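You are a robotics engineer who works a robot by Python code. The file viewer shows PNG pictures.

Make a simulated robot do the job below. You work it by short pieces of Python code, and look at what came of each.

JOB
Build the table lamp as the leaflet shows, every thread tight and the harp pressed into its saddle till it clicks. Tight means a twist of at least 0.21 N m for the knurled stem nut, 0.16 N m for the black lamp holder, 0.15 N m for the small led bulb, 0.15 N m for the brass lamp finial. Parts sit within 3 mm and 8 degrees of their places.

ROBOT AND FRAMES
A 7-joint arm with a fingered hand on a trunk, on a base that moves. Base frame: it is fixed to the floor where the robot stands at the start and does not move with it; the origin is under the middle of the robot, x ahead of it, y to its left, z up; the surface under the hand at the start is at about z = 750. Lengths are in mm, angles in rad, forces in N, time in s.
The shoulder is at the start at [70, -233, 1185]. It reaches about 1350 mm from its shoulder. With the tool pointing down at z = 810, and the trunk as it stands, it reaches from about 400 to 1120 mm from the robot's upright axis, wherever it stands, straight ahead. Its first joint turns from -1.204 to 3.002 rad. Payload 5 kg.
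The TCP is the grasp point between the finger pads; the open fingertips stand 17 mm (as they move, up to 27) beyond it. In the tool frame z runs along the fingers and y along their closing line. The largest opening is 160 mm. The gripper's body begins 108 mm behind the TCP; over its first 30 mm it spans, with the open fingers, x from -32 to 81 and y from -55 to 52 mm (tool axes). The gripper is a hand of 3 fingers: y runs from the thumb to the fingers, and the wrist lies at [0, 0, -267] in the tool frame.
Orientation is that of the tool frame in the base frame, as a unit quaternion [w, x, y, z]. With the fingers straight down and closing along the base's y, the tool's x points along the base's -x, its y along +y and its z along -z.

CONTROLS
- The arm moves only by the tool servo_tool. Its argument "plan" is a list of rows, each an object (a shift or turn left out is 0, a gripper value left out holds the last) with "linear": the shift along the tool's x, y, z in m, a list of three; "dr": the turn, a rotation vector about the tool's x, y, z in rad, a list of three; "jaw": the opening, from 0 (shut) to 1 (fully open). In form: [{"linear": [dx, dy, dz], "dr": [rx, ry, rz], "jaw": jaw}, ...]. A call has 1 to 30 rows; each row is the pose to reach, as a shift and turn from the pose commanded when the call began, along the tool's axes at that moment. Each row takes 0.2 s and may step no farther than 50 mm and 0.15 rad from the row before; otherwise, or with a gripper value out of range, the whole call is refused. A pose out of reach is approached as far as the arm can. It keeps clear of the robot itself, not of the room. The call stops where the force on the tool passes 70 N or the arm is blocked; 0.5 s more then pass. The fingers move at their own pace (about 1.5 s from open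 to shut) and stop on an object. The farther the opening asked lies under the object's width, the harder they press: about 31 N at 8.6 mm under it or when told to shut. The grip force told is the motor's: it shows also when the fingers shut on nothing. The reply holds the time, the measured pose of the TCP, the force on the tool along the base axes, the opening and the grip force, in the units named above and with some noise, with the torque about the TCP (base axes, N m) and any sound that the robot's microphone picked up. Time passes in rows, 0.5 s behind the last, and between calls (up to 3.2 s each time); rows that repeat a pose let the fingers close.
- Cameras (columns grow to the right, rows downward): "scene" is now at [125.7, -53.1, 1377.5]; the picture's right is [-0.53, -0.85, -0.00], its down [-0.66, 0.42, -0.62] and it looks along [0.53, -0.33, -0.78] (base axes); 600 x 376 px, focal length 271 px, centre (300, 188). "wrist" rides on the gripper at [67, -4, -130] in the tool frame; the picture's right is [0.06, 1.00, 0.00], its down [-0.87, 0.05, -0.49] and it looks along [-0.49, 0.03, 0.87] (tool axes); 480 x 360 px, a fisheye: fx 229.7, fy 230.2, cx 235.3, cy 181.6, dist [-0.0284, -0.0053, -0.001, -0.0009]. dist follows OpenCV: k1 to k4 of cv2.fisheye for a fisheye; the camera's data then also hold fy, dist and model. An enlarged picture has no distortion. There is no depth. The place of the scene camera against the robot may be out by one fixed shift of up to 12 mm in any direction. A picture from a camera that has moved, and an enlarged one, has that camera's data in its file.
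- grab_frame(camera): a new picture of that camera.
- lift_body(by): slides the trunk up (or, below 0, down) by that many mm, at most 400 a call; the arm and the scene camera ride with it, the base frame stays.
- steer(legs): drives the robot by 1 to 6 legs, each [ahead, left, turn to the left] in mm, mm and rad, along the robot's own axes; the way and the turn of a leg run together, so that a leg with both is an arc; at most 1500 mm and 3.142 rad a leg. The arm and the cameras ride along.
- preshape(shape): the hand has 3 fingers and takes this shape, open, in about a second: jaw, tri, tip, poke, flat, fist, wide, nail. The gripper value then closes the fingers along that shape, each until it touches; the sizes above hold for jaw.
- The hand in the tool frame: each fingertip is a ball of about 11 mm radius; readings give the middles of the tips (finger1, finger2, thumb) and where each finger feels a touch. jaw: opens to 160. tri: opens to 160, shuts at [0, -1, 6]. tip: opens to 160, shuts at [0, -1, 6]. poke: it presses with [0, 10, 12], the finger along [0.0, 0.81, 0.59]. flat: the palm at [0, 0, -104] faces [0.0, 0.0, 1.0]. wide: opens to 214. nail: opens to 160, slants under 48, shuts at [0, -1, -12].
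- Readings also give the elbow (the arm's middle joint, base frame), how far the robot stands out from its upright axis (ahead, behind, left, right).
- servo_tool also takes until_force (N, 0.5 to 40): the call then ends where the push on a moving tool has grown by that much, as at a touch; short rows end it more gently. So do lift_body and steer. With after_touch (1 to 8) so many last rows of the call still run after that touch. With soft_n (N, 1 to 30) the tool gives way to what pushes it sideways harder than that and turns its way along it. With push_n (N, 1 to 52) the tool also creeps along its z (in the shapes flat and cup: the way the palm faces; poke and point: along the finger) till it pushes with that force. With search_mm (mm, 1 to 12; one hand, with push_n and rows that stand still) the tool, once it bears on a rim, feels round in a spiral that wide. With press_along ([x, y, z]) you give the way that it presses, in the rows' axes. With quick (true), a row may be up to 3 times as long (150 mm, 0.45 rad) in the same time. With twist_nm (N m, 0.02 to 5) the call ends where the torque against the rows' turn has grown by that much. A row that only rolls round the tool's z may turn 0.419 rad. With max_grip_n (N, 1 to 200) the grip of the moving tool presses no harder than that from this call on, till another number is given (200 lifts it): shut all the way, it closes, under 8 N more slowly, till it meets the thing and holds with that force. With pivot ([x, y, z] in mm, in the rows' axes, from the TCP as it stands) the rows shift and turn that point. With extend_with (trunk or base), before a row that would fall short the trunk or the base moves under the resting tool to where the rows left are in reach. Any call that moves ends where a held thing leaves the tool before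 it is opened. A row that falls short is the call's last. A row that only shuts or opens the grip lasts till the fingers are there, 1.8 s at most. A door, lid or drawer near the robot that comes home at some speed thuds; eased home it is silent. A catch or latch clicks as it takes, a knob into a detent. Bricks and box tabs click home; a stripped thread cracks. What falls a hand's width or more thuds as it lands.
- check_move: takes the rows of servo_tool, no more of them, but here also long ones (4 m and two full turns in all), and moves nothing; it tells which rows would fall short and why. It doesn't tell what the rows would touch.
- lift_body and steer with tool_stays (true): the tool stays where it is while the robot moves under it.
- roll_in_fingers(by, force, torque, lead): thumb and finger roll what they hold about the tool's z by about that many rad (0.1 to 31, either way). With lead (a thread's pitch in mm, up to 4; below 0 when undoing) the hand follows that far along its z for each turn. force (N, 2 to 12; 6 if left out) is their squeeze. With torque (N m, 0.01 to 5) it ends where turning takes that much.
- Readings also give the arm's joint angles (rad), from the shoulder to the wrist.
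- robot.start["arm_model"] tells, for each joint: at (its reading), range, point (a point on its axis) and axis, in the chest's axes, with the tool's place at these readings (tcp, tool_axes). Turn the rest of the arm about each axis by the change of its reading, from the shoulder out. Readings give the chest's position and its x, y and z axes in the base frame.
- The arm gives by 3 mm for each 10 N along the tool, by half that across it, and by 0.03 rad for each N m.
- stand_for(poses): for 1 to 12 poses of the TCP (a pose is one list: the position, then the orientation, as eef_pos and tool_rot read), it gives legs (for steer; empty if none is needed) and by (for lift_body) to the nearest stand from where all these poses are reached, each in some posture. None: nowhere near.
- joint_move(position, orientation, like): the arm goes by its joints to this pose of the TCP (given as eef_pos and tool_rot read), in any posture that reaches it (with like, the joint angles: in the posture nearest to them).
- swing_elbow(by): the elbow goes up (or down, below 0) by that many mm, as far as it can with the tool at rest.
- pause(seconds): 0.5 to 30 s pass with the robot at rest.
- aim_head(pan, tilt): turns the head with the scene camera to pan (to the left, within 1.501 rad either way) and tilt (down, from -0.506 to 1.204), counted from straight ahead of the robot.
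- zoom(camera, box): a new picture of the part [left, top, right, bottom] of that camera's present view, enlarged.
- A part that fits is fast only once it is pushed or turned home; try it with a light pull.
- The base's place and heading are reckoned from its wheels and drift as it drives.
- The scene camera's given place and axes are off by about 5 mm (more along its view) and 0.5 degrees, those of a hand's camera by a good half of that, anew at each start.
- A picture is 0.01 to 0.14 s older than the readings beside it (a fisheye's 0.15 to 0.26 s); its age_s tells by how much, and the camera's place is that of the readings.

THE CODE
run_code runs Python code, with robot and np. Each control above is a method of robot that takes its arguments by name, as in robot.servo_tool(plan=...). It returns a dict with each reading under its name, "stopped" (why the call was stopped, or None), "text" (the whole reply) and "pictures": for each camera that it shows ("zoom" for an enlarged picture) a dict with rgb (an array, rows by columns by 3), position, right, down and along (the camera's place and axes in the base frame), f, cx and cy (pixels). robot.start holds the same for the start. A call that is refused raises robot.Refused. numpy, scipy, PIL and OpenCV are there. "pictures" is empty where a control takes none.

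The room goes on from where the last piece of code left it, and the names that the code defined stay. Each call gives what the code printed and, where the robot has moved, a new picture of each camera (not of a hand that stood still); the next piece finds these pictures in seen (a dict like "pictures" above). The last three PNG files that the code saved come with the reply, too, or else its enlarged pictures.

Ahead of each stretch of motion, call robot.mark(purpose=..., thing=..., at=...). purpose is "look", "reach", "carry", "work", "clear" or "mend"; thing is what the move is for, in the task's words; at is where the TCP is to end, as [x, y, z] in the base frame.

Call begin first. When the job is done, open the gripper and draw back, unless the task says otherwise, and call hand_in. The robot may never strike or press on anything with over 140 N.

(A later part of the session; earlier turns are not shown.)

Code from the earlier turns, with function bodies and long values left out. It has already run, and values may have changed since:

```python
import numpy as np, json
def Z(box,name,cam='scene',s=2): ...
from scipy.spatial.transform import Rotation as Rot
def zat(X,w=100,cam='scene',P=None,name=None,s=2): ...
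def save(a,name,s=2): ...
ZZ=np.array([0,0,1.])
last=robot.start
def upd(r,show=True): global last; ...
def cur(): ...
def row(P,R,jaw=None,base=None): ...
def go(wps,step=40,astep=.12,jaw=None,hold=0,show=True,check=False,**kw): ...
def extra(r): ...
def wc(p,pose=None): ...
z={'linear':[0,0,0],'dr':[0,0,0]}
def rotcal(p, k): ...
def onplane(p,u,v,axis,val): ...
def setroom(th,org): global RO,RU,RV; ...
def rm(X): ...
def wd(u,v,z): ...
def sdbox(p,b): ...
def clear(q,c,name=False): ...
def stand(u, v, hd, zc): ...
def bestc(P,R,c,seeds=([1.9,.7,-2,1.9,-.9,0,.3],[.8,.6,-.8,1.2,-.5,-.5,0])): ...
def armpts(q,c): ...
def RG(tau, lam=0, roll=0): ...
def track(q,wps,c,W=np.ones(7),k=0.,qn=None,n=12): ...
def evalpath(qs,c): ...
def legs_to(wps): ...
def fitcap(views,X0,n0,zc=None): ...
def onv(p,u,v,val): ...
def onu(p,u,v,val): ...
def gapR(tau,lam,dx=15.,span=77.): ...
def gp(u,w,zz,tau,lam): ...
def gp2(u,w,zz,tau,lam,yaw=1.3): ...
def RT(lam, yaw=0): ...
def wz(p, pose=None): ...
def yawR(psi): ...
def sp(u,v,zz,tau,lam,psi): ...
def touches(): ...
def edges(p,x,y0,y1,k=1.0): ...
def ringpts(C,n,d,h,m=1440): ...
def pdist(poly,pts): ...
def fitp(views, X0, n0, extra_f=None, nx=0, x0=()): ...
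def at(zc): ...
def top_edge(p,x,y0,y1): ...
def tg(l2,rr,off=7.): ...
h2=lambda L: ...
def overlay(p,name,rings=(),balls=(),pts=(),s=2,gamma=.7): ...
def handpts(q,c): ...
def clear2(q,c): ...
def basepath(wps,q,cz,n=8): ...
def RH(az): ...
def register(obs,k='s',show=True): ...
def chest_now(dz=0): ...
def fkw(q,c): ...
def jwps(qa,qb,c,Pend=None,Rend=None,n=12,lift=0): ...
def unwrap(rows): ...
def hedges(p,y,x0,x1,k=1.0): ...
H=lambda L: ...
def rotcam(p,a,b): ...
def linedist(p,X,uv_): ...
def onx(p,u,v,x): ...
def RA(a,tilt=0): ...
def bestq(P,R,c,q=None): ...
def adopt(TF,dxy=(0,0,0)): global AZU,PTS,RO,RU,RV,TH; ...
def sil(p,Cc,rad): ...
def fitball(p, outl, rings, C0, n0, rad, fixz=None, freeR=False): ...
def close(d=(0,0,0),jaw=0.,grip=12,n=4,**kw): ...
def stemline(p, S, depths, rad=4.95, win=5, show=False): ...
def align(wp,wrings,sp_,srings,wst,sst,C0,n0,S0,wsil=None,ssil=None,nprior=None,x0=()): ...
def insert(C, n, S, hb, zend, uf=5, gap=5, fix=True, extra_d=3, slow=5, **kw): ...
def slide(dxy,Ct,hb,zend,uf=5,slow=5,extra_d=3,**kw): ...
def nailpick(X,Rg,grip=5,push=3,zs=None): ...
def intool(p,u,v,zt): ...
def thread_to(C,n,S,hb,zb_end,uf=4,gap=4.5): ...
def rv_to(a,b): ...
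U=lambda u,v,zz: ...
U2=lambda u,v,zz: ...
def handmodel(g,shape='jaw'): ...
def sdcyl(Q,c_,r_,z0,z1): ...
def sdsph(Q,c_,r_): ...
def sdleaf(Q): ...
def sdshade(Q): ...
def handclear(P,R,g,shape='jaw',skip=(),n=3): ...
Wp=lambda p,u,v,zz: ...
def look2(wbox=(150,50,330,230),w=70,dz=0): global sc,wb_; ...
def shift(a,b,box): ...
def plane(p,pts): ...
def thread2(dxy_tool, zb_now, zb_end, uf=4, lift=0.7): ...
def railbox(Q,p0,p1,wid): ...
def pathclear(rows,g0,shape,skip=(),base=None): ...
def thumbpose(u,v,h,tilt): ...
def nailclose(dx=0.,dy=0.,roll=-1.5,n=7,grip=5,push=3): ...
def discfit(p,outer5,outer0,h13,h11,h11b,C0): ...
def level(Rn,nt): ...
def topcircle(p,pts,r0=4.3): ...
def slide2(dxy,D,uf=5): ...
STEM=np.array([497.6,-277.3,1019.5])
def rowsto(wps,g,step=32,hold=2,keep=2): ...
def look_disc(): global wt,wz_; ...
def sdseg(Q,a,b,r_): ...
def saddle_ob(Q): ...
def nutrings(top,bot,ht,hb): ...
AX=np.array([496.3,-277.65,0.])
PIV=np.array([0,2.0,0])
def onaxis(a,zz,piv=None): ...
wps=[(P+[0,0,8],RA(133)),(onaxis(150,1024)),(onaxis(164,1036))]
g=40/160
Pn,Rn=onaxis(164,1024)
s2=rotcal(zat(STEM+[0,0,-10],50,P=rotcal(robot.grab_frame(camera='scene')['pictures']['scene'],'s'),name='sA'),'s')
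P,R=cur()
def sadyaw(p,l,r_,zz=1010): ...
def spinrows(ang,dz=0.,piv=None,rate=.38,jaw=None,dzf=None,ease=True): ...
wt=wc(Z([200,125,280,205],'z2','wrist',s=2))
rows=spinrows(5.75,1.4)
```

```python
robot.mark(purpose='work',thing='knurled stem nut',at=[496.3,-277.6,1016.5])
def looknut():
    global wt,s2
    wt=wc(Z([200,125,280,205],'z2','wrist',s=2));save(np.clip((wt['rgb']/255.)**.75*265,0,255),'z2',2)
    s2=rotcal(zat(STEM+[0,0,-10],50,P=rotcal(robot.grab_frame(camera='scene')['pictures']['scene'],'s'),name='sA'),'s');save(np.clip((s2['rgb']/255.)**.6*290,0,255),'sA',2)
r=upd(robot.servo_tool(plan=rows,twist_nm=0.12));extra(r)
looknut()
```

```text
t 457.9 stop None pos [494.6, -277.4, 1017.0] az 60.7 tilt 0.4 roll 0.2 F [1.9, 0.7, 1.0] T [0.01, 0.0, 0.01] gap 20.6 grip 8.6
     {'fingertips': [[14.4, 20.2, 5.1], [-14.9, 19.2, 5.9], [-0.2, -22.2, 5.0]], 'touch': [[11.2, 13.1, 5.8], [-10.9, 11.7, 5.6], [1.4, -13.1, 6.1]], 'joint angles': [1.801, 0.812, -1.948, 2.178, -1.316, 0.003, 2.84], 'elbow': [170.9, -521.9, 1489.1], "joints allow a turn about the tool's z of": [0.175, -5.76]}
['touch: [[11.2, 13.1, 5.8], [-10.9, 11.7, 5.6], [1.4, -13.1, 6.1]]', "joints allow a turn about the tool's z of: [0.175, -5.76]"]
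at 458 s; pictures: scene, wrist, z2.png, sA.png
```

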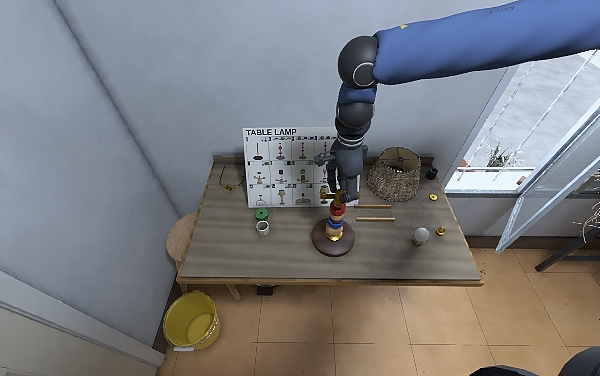

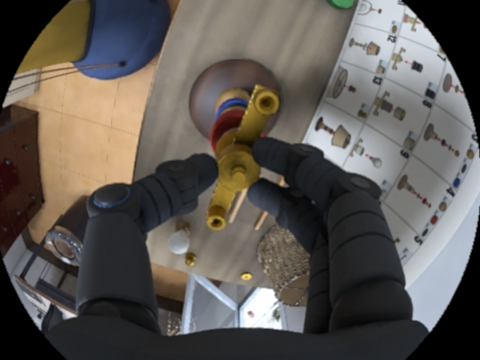

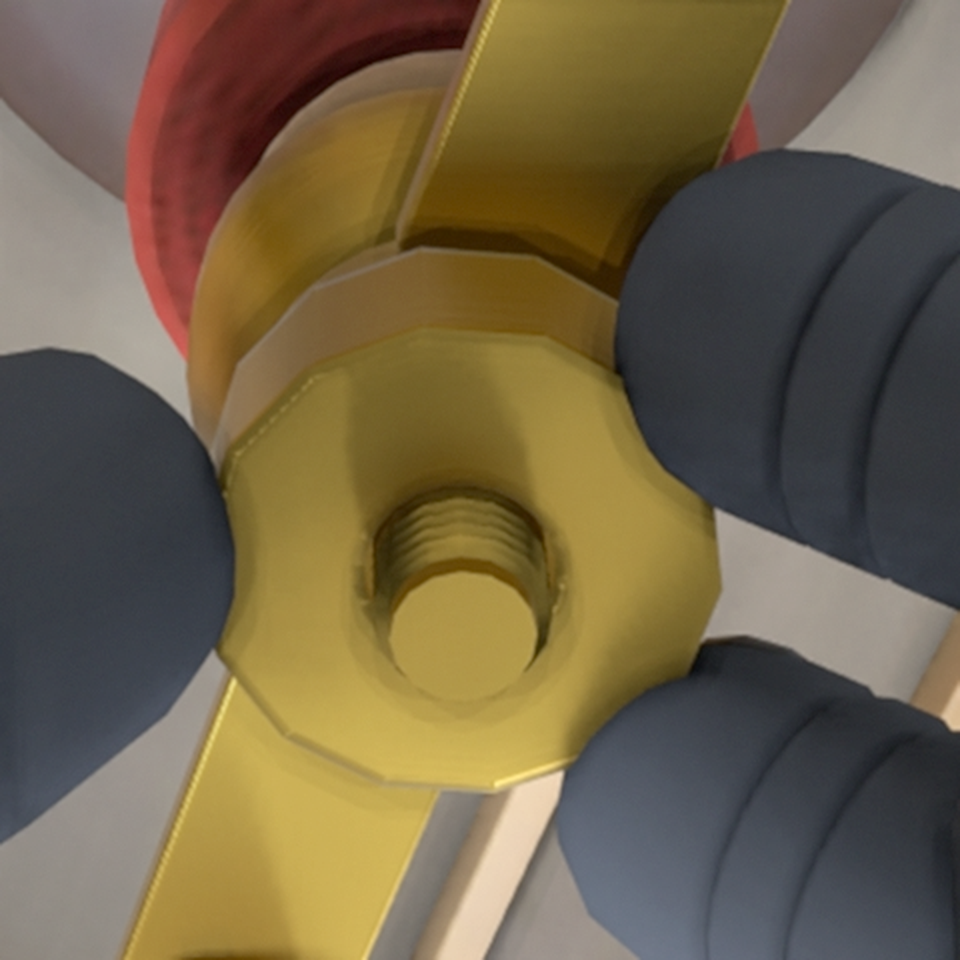

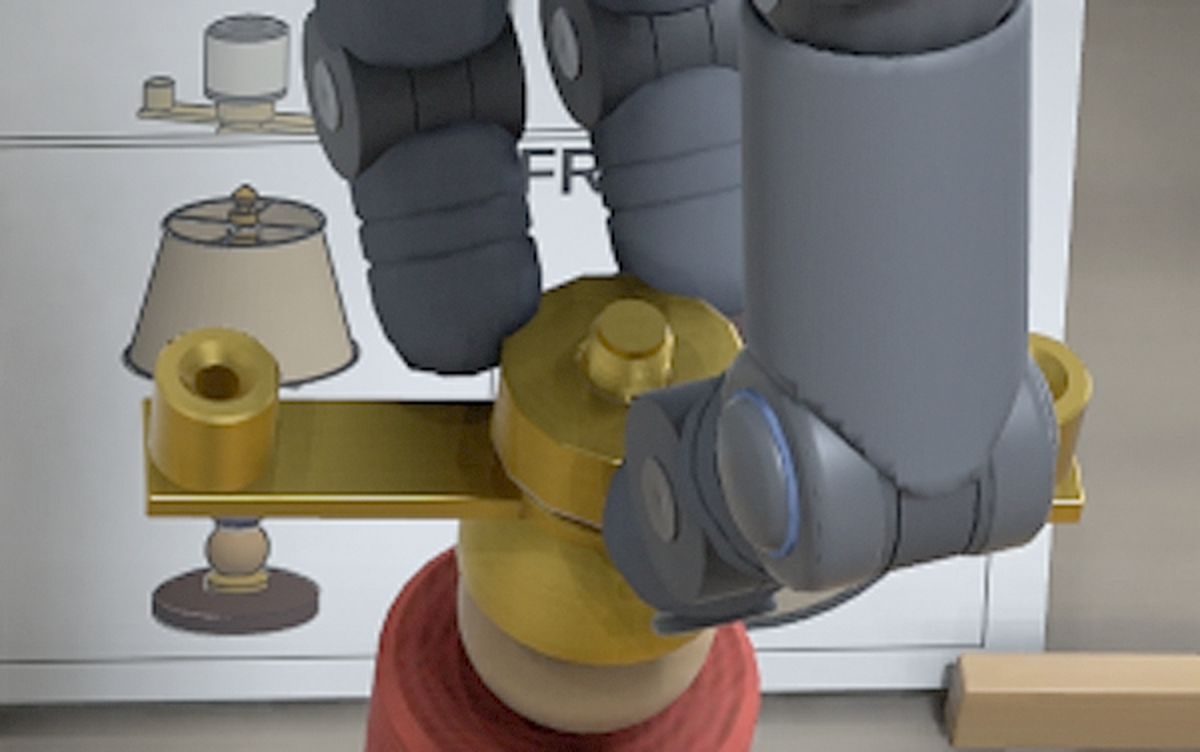

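```python
def windback(ang,gopen,lift=7.,dz=0.,dxy=(0,0),grip=9,piv=None,show=False):
    g=gopen/160
    rows=[dict(linear=[0,0,0],dr=[0,0,0],jaw=g)]
    if lift:rows+=[dict(linear=[0,0,-lift*.0008],dr=[0,0,0],jaw=g)]
    sp=spinrows(-ang,0,piv,rate=.41,jaw=g,dzf=lambda k:-lift)
    Rz=Rot.from_euler('z',-ang)
    for i,rw in enumerate(sp):
        k=(i+1)/len(sp);rw['linear']=[float(v) for v in np.array(rw['linear'])+np.r_[dxy,0]*k/1000]
    rows+=sp;e=dict(sp[-1]);l=np.array(e['linear'])
    if lift:rows+=[dict(e,linear=[l[0],l[1],(-lift*.35+dz)/1000])]
    rows+=[dict(e,linear=[l[0],l[1],dz/1000])]+[dict(e,linear=[l[0],l[1],dz/1000],jaw=0.)]*2
    for rw in rows:rw['linear']=[float(v) for v in rw['linear']]
    return upd(robot.servo_tool(plan=rows,max_grip_n=grip),show)
P,R=cur();dxy=(R.T@np.array([.6,0,0]))[:2]
windback(5.75,29,7,0,dxy,show=True)
assert all(t is not None for t in last['touch'])
r=upd(robot.servo_tool(plan=spinrows(5.75,0.8),twist_nm=0.12))
looknut()
```

```text
t 464.0 stop None pos [496.6, -276.9, 1015.9] az 30.4 tilt -0.1 roll 0.5 F [0.0, -0.6, 0.1] T [0.0, -0.01, 0.01] gap 18.3 grip 6.4
     {'mean force': [0.36, -0.17, 0.62], 'fingertips': [[15.1, 18.6, 7.4], [-14.8, 18.3, 6.0], [-0.7, -23.6, 5.1]], 'touch': [[7.9, 13.5, 7.1], [-9.7, 10.7, 6.3], [1.2, -13.4, 4.5]], 'joint angles': [2.004, 0.724, -2.243, 2.19, -1.093, 0.042, -2.882], 'elbow': [192.0, -497.6, 1575.8], "joints allow a turn about the tool's z of": [5.934, -0.175]}
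t 467.8 stop None pos [495.5, -276.6, 1015.1] az 60.9 tilt 0.4 roll 0.3 F [0.7, 0.5, 1.3] T [-0.02, -0.05, 0.02] gap 18.4 grip 8.5
     {'fingertips': [[14.5, 18.5, 7.1], [-14.8, 18.3, 6.0], [0.6, -22.1, 3.3]], 'touch': [[9.0, 12.5, 6.2], [-10.1, 12.7, 6.4], [0.8, -13.1, 4.9]], 'joint angles': [1.859, 0.791, -2.032, 2.18, -1.258, 0.014, 2.843], 'elbow': [173.7, -514.5, 1514.5], "joints allow a turn about the tool's z of": [0.175, -5.76]}
at 468 s; pictures: scene, wrist, z2.png, sA.png
```

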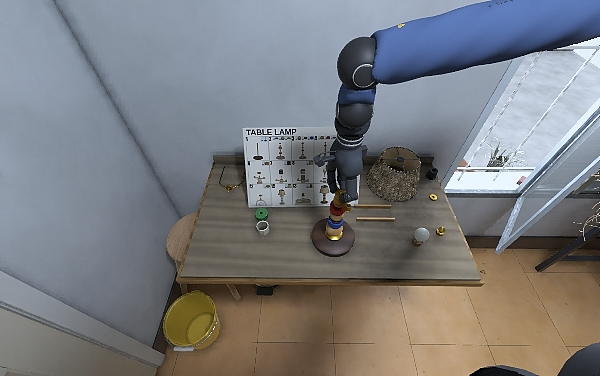

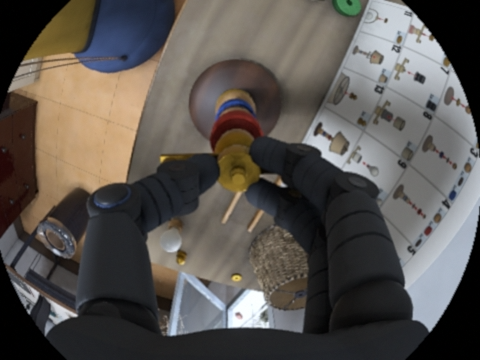

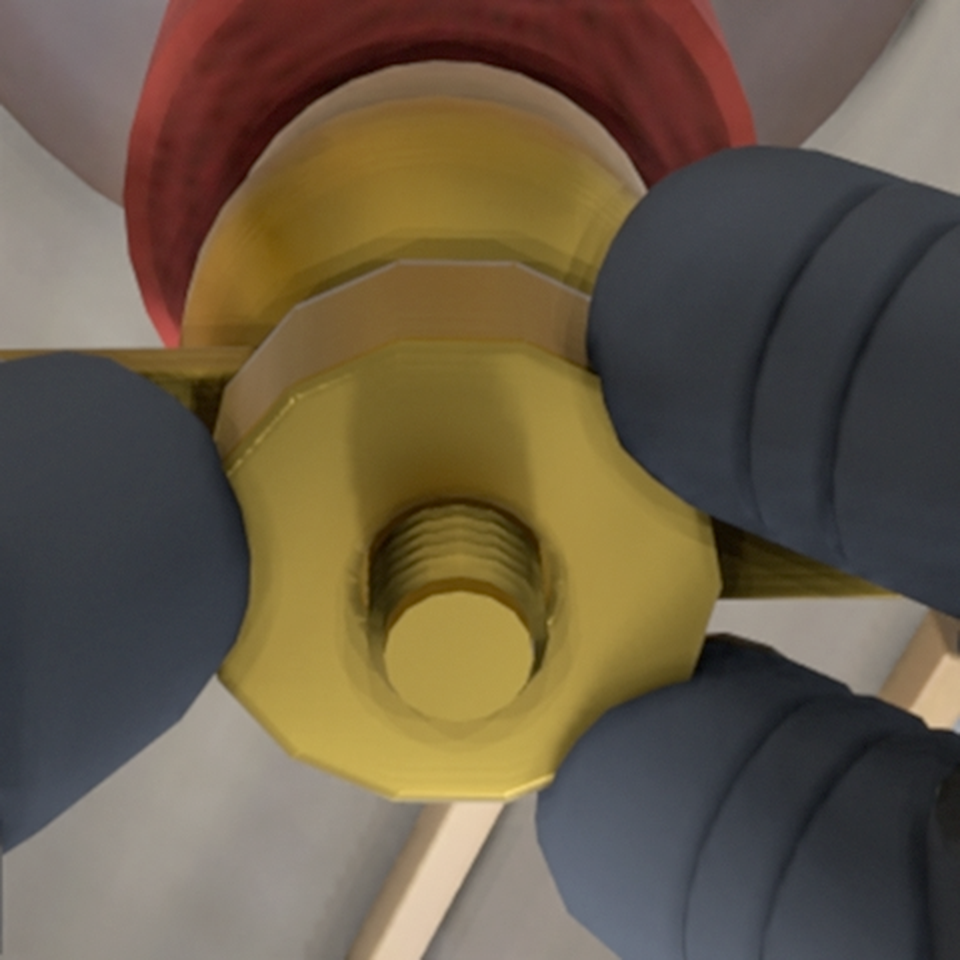

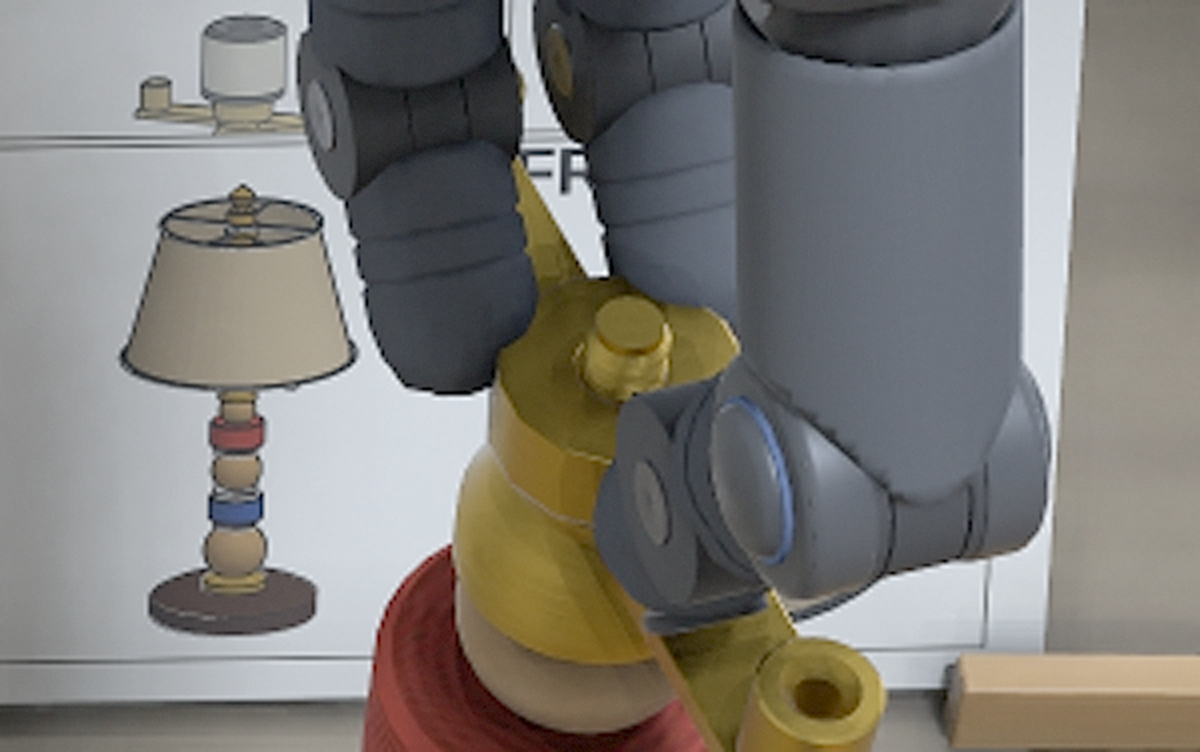

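```python
P,R=cur()
s0=rotcal(robot.grab_frame(camera='scene')['pictures']['scene'],'s')
s2=rotcal(zat(STEM+[0,0,-28],40,P=s0,name='sA'),'s');save(np.clip((s2['rgb']/255.)**.6*290,0,255),'sA',2)
wb_=wc(Z([140,120,250,220],'z1','wrist',s=2));save(np.clip((wb_['rgb']/255.)**.6*290,0,255),'z1',2)
print(last['chest position'],s2['position'])
```

```text
[110.6, 247.4, 1409.2] [ 222.83  150.97 1603.58]
at 468 s; pictures: sA.png, z1.png
```

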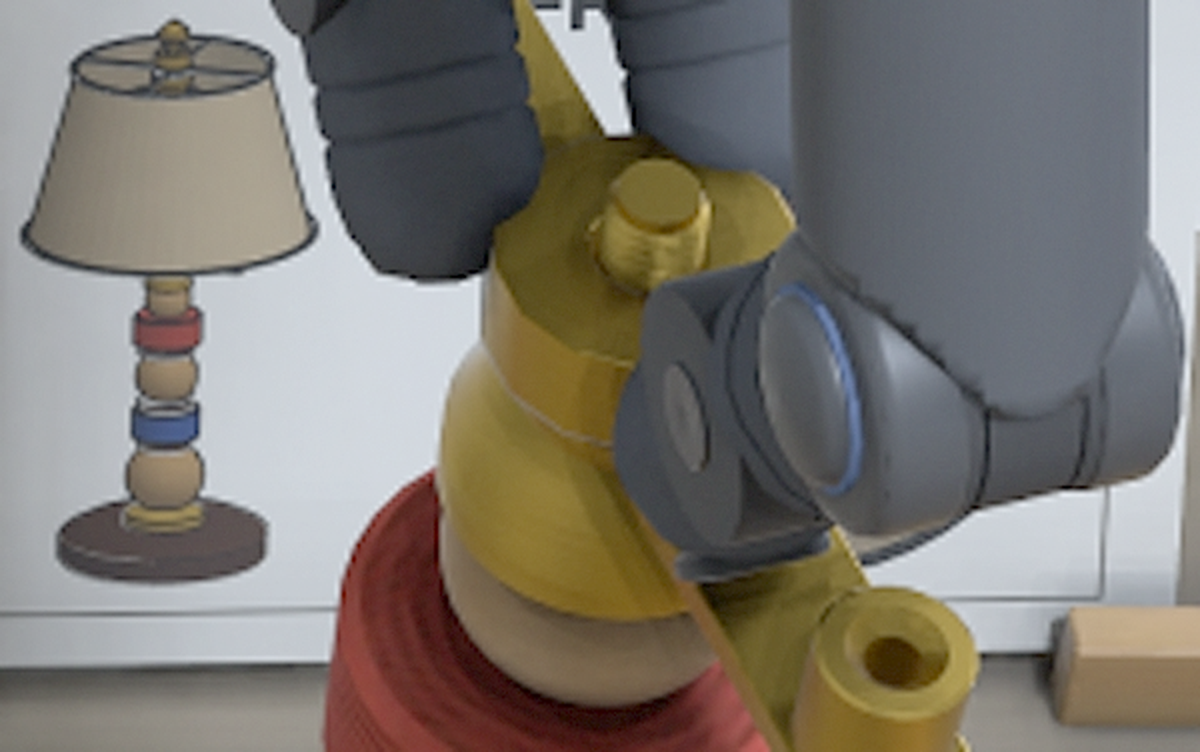

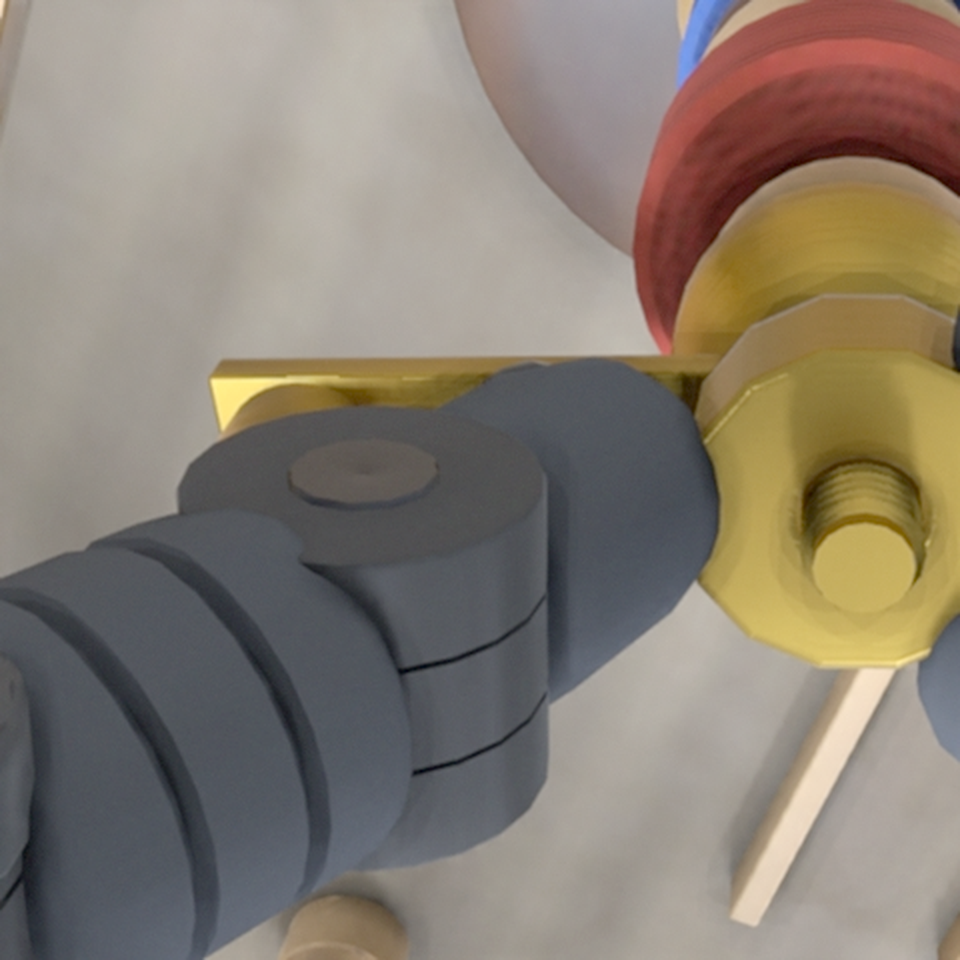

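```python
S_=Wp(s2,657,193,1019.5);print(S_)
def zonr(p,uv,r_,S_=None,zlo=975,zhi=1030):
    zs=np.arange(zlo,zhi,.05);d=np.array([np.hypot(*(Wp(p,*uv,z_)-S_)[:2]) for z_ in zs])-r_
    i=np.where(d[:-1]*d[1:]<0)[0];return zs[i].round(1).tolist()
for nm,uv,r_ in(('top',(528,320),15.1),('top',(585,352),15.1),('top',(755,172),15.1),('bot',(513,398),15.1),('bot',(572,437),15.1),('cup',(898,654),47.8),('hole',(645,295),5.4)):
    print(nm,zonr(s2,uv,r_,S_))
c_=Wp(s2,898,654,1010);d=rm(c_)-rm(S_);print(np.degrees(np.arctan2(d[1],d[0])))
# plate's near top edge and bottom edge: distance 8 from the centre line
e_=(c_-S_)*[1,1,0];e_/=np.linalg.norm(e_);m_=np.cross(ZZ,e_)
for nm,uv in(('plate top',(745,670)),('plate bot',(730,680)),('nail',(755,572))):
    print(nm,[(z_,round(float((Wp(s2,*uv,z_)-S_)@m_),1),round(float((Wp(s2,*uv,z_)-S_)@e_),1)) for z_ in(990,993,996,999,1002,1005)])
```

```text
[ 495.68 -278.61 1019.5 ]
top [984.8, 1011.6]
top [977.3, 1012.1]
top [1010.8]
bot [999.5]
bot [999.4]
cup [1005.4]
hole [998.2, 1010.9]
-69.6484303136636
plate top [(990, -4.6, 34.5), (993, -6.0, 36.4), (996, -7.4, 38.3), (999, -8.8, 40.2), (1002, -10.2, 42.1), (1005, -11.5, 44.0)]
plate bot [(990, -6.5, 35.1), (993, -7.9, 37.0), (996, -9.2, 38.8), (999, -10.6, 40.7), (1002, -12.0, 42.6), (1005, -13.3, 44.5)]
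nail [(990, 1.6, 24.5), (993, 0.2, 26.4), (996, -1.2, 28.4), (999, -2.6, 30.3), (1002, -4.0, 32.2), (1005, -5.4, 34.2)]
at 468 s; pictures: none, as the robot has not moved
```

```python
robot.mark(purpose='mend',thing='saddle',at=[496.3,-277.6,1015.])
g=26/160
rows=[dict(z,jaw=g)]+spinrows(-1.22,0,rate=.25,jaw=g)
r=upd(robot.servo_tool(plan=rows))
looknut()
```

```text
t 470.2 stop None pos [496.9, -279.8, 1015.1] az 131.0 tilt 0.0 roll -0.1 F [-0.7, -0.6, 1.5] T [-0.05, -0.02, -0.01] gap 25.5 grip 0.0
     {'fingertips': [[14.6, 24.3, 6.9], [-14.8, 23.0, 6.5], [0.2, -23.8, 4.1]], 'touch': [None, None, [-1.7, -17.3, 8.1]], 'joint angles': [1.894, 0.782, -2.08, 2.176, -1.22, 0.026, 1.618], 'elbow': [178.0, -513.1, 1525.9], "joints allow a turn about the tool's z of": [1.396, -4.538]}
at 470 s; pictures: scene, wrist, z2.png, sA.png
```

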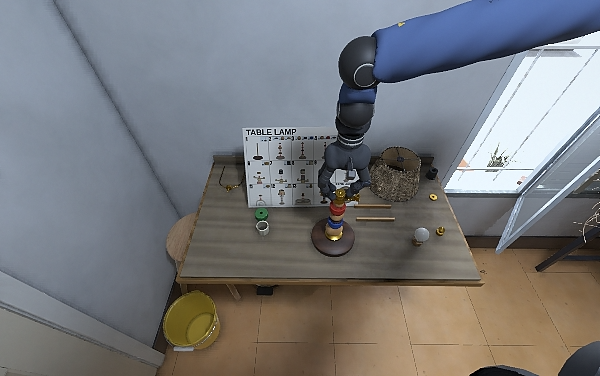

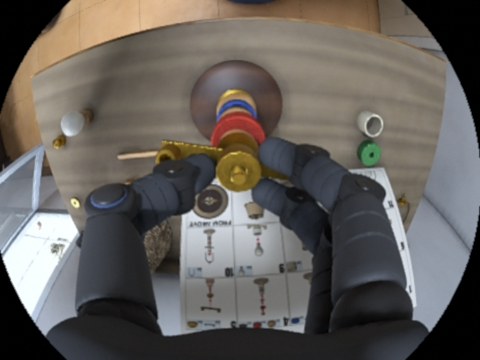

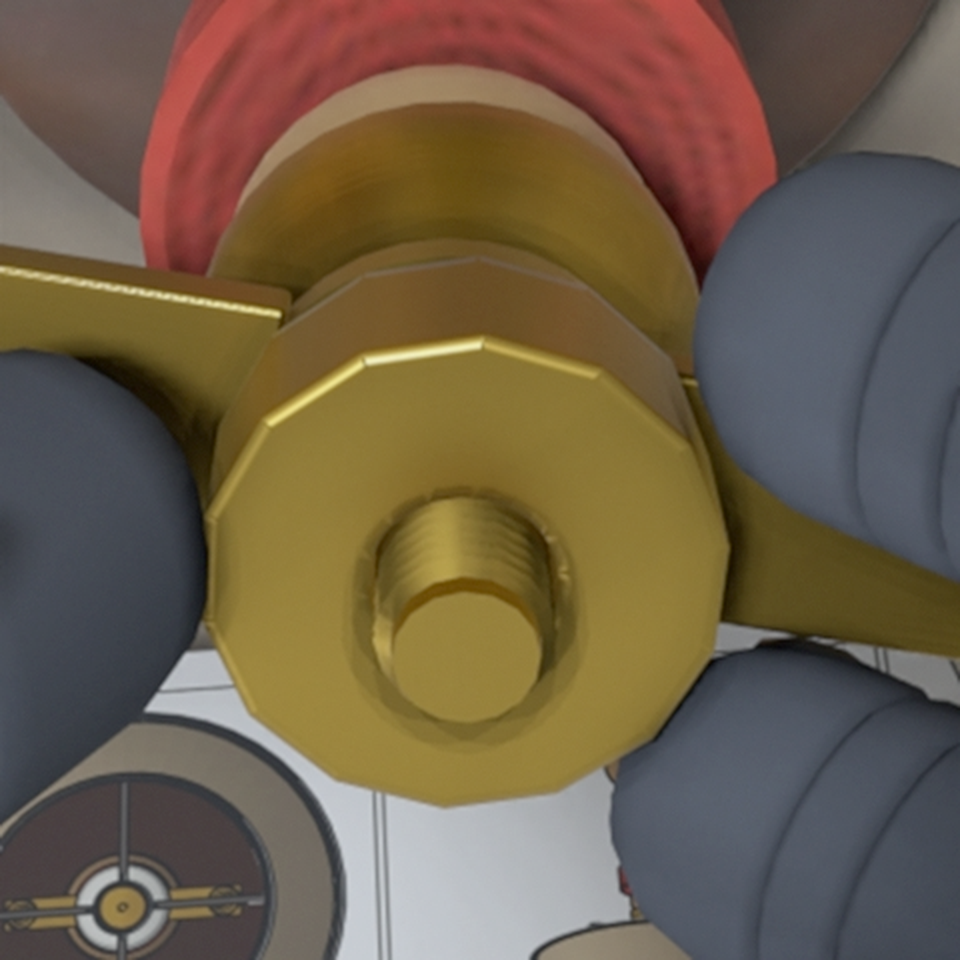

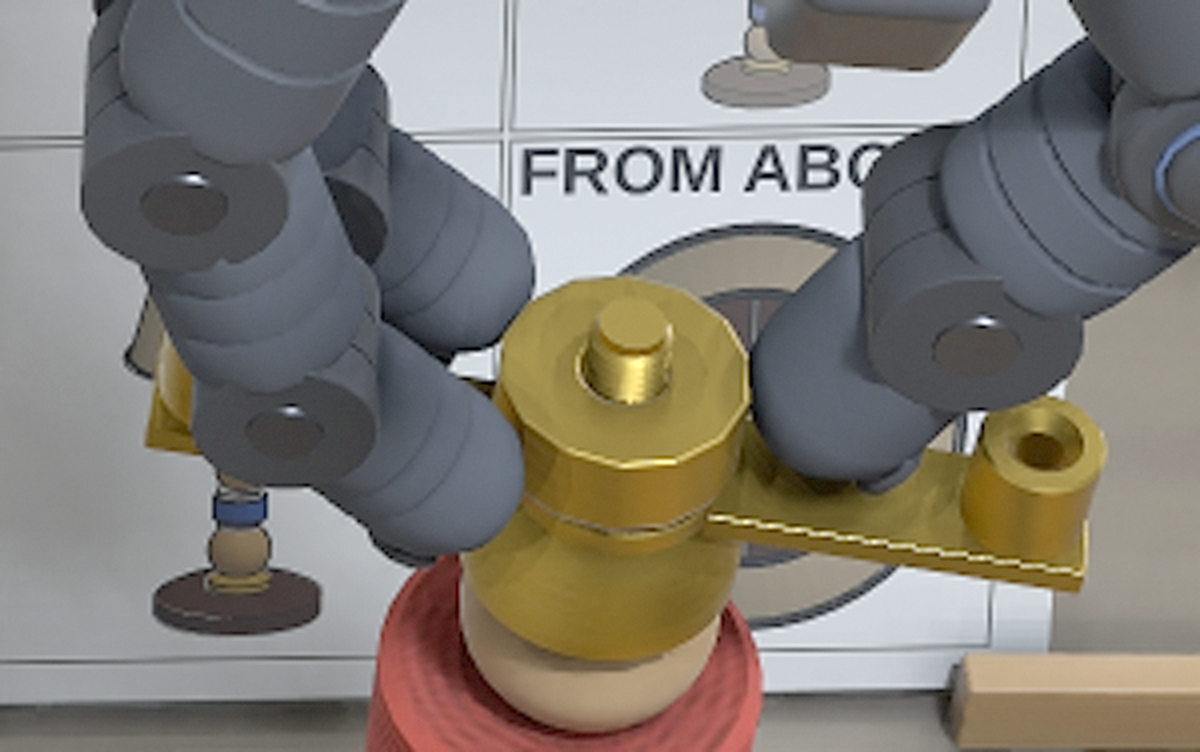

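```python
P,R=cur()
for a_,b_,zz in(((0,268),(280,314),995.5),((722,622),(958,655),997.5)):
    d=rm(Wp(wt,*a_,zz))-rm(Wp(wt,*b_,zz));print(np.degrees(np.arctan2(d[1],d[0])))
print('nut',R.T@(Wp(wt,468,560,1011.5)-P),'stem',R.T@(Wp(wt,467,656,1019.5)-P))
```

```text
-11.773732630356049
-10.73922657217568
nut [1.67 2.23 3.59] stem [-0.08  2.16 -4.4 ]
at 470 s; pictures: none, as the robot has not moved
```

```python
rows=spinrows(-0.23,0,rate=.12,ease=False);e=rows[-1]
rows+=[dict(e,linear=[e['linear'][0],e['linear'][1],-k/1000],jaw=29/160) for k in(4,9)]
r=upd(robot.servo_tool(plan=rows),False)
robot.mark(purpose='work',thing='knurled stem nut',at=[496.3,-277.6,1017.5])
rows=spinrows(-4.30,0,rate=.41);e=rows[-1]
rows+=[dict(e,linear=[e['linear'][0],e['linear'][1],k/1000]) for k in(4,6.5)];rows+=[dict(rows[-1],jaw=0.)]*2
r=upd(robot.servo_tool(plan=rows,max_grip_n=9))
looknut();print(sadyaw(s2,(217,372),(1029,376)))
```

```text
t 476.1 stop None pos [495.9, -277.6, 1018.2] az 30.5 tilt 0.3 roll 0.3 F [-0.9, 0.2, 0.3] T [0.01, 0.04, -0.04] gap 19.1 grip 9.5
     {'mean force': [-0.84, 0.62, 0.32], 'fingertips': [[14.4, 18.6, 6.2], [-14.5, 17.7, 6.3], [0.5, -22.4, 5.4]], 'touch': [[10.0, 12.0, 7.1], [-7.7, 13.0, 7.5], [-1.6, -12.5, 7.2]], 'joint angles': [2.025, 0.714, -2.262, 2.189, -1.079, 0.056, -2.88], 'elbow': [192.7, -490.2, 1584.5], "joints allow a turn about the tool's z of": [5.934, -0.175]}
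(np.float64(-1.5), array([ 492.2,  189.4, 1010. ]), np.float64(96.6))
at 476 s; pictures: scene, wrist, z2.png, sA.png
```

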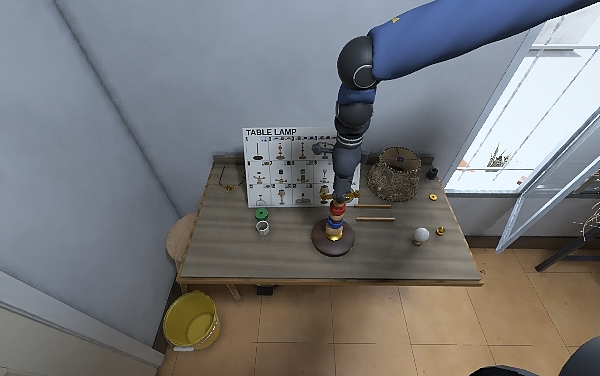

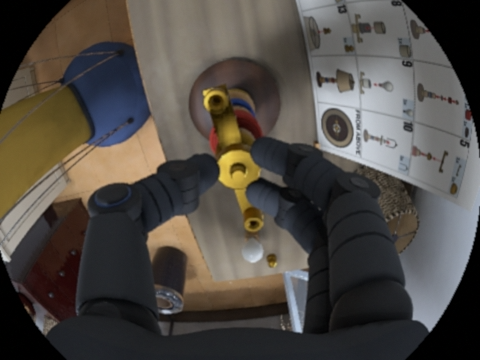

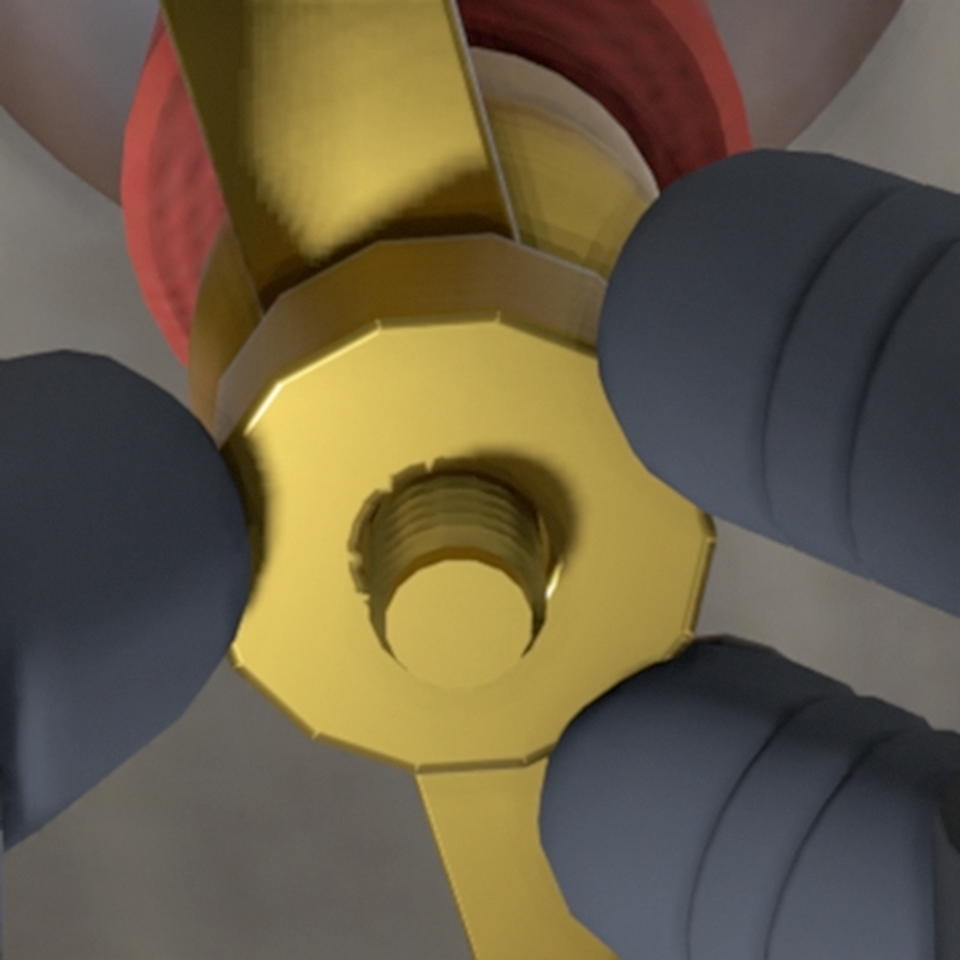

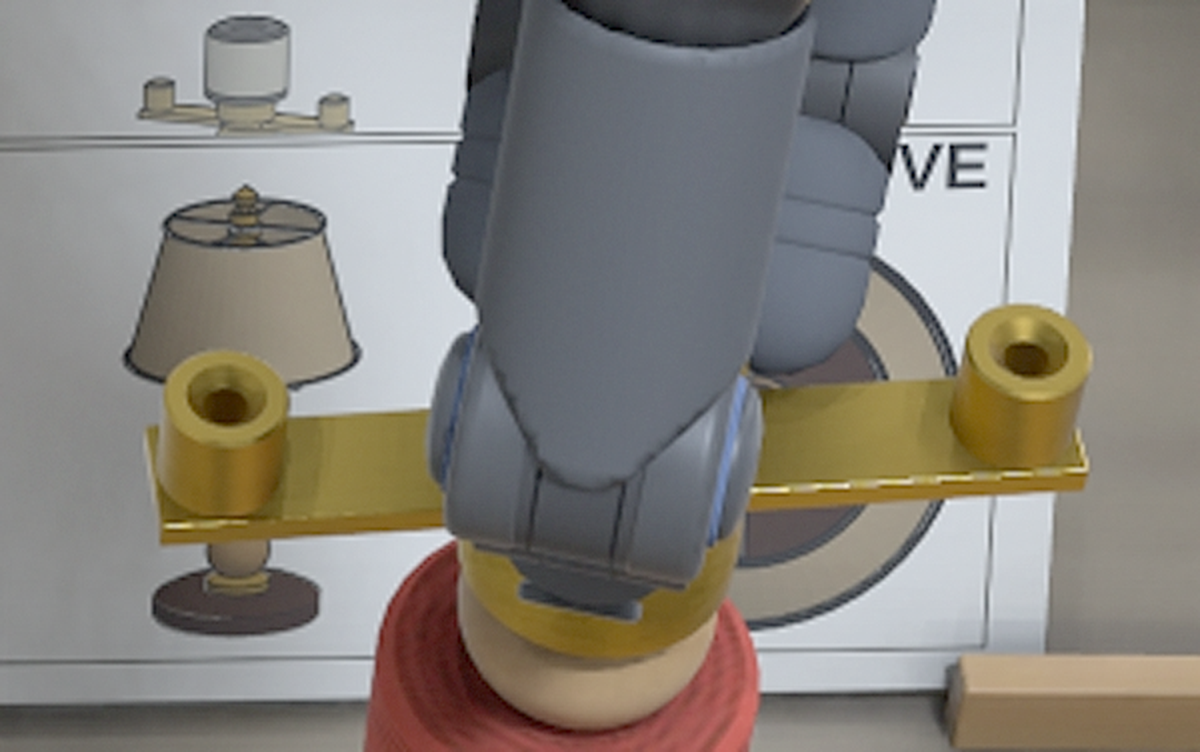

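```python
print(sadyaw(s2,(226,396),(1028,349)))
r=upd(robot.servo_tool(plan=spinrows(5.75,0.4),twist_nm=0.12))
looknut()
```

```text
(np.float64(3.2), array([ 492.9,  189.6, 1010. ]), np.float64(96.4))
t 479.9 stop None pos [495.6, -278.1, 1018.1] az 60.8 tilt 0.4 roll 0.0 F [-1.9, 1.8, 3.1] T [0.0, 0.05, 0.02] gap 18.3 grip 9.0
     {'fingertips': [[14.9, 18.1, 6.0], [-14.5, 17.7, 6.3], [-0.5, -21.1, 5.6]], 'touch': [[9.2, 12.0, 8.1], [-8.8, 11.1, 7.1], [0.0, -12.1, 7.6]], 'joint angles': [1.866, 0.787, -2.044, 2.176, -1.251, 0.019, 2.847], 'elbow': [175.3, -512.8, 1520.1], "joints allow a turn about the tool's z of": [0.175, -5.76]}
at 480 s; pictures: scene, wrist, z2.png, sA.png
```

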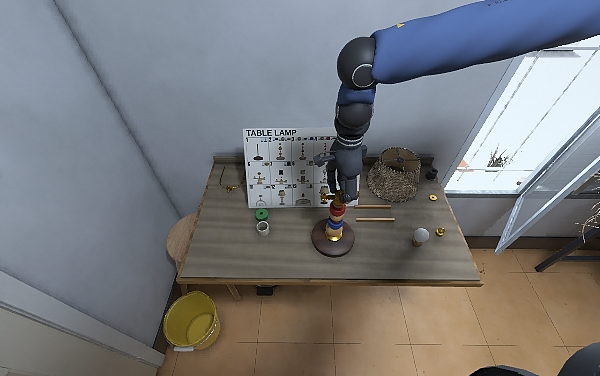

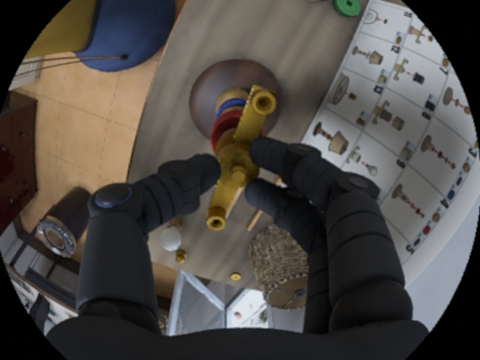

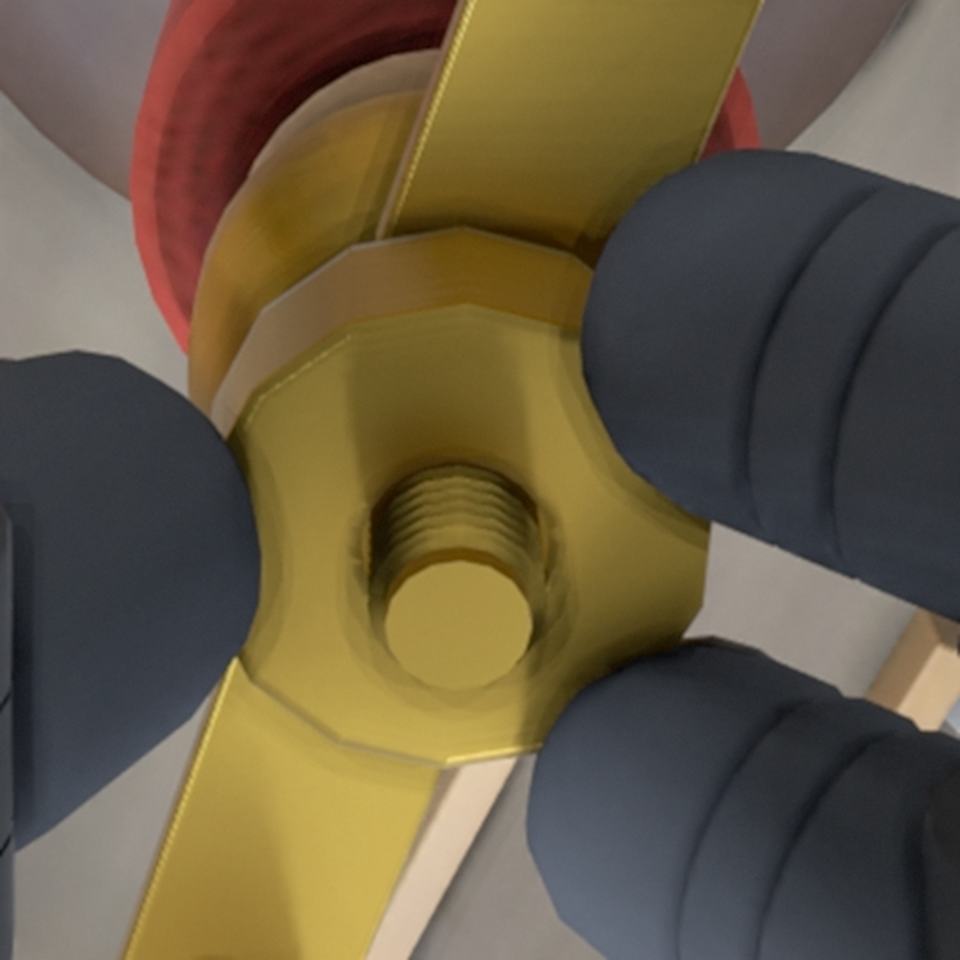

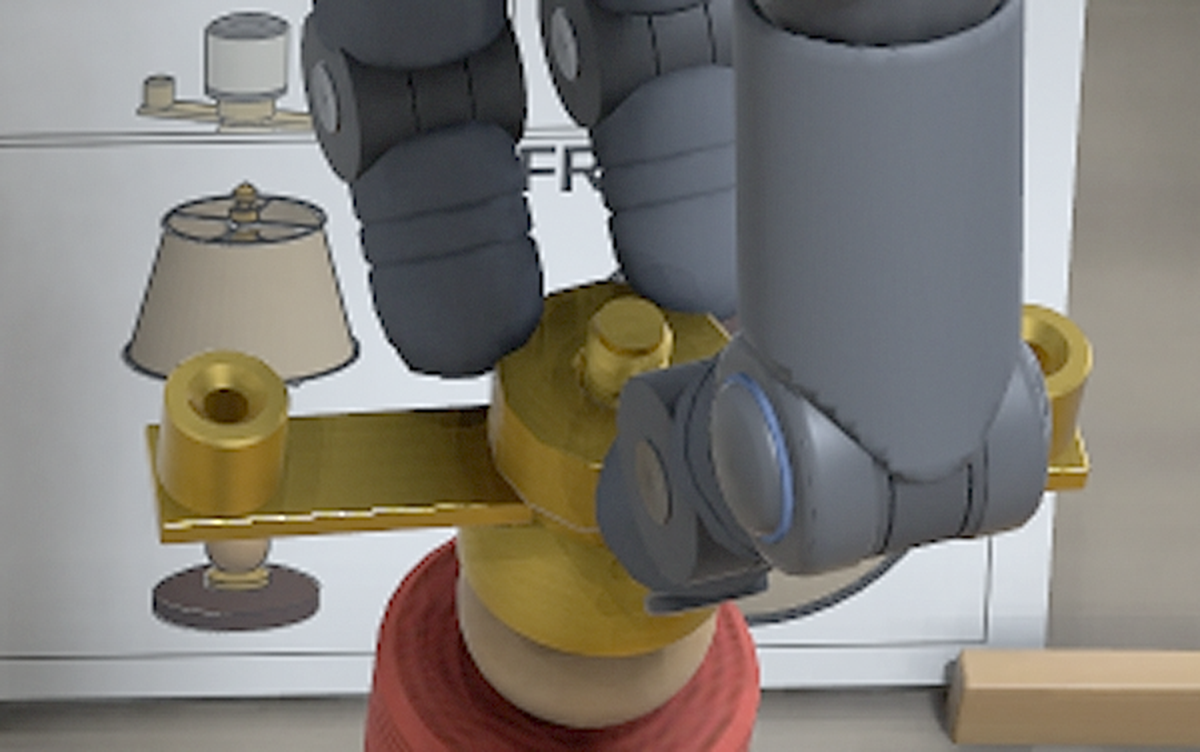

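```python
P,R=cur();dxy=(R.T@np.array([-.2,.4,0]))[:2]
windback(5.75,28,7,0.2,dxy,show=True)
assert all(t is not None for t in last['touch'])
r=upd(robot.servo_tool(plan=spinrows(5.75,0.3,rate=.3),twist_nm=0.1))
looknut()
```

```text
t 486.9 stop None pos [495.8, -275.5, 1016.8] az 30.3 tilt 0.2 roll 0.4 F [-2.6, 0.7, -0.9] T [0.03, 0.03, -0.02] gap 20.5 grip 8.8
     {'mean force': [-1.03, 1.95, -0.32], 'fingertips': [[15.1, 19.2, 6.0], [-15.5, 19.6, 5.5], [0.4, -21.4, 5.1]], 'touch': [[10.9, 12.0, 5.6], [-9.3, 14.0, 5.6], [-2.5, -11.4, 6.0]], 'joint angles': [2.03, 0.707, -2.281, 2.189, -1.059, 0.052, -2.876], 'elbow': [198.4, -493.1, 1590.0], "joints allow a turn about the tool's z of": [5.934, -0.175]}
t 491.5 stop None pos [493.7, -276.2, 1017.1] az 60.9 tilt 0.2 roll -0.1 F [-0.6, 0.7, 1.7] T [0.03, 0.03, 0.05] gap 19.1 grip 8.8
     {'fingertips': [[14.8, 17.3, 5.0], [-14.7, 19.3, 5.8], [0.0, -20.3, 3.7]], 'touch': [[10.5, 12.2, 8.0], [-8.6, 14.1, 7.9], [-0.6, -12.0, 8.2]], 'joint angles': [1.84, 0.798, -1.997, 2.18, -1.285, 0.017, 2.845], 'elbow': [173.6, -517.4, 1506.6], "joints allow a turn about the tool's z of": [0.175, -5.76]}
at 491 s; pictures: scene, wrist, z2.png, sA.png
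```

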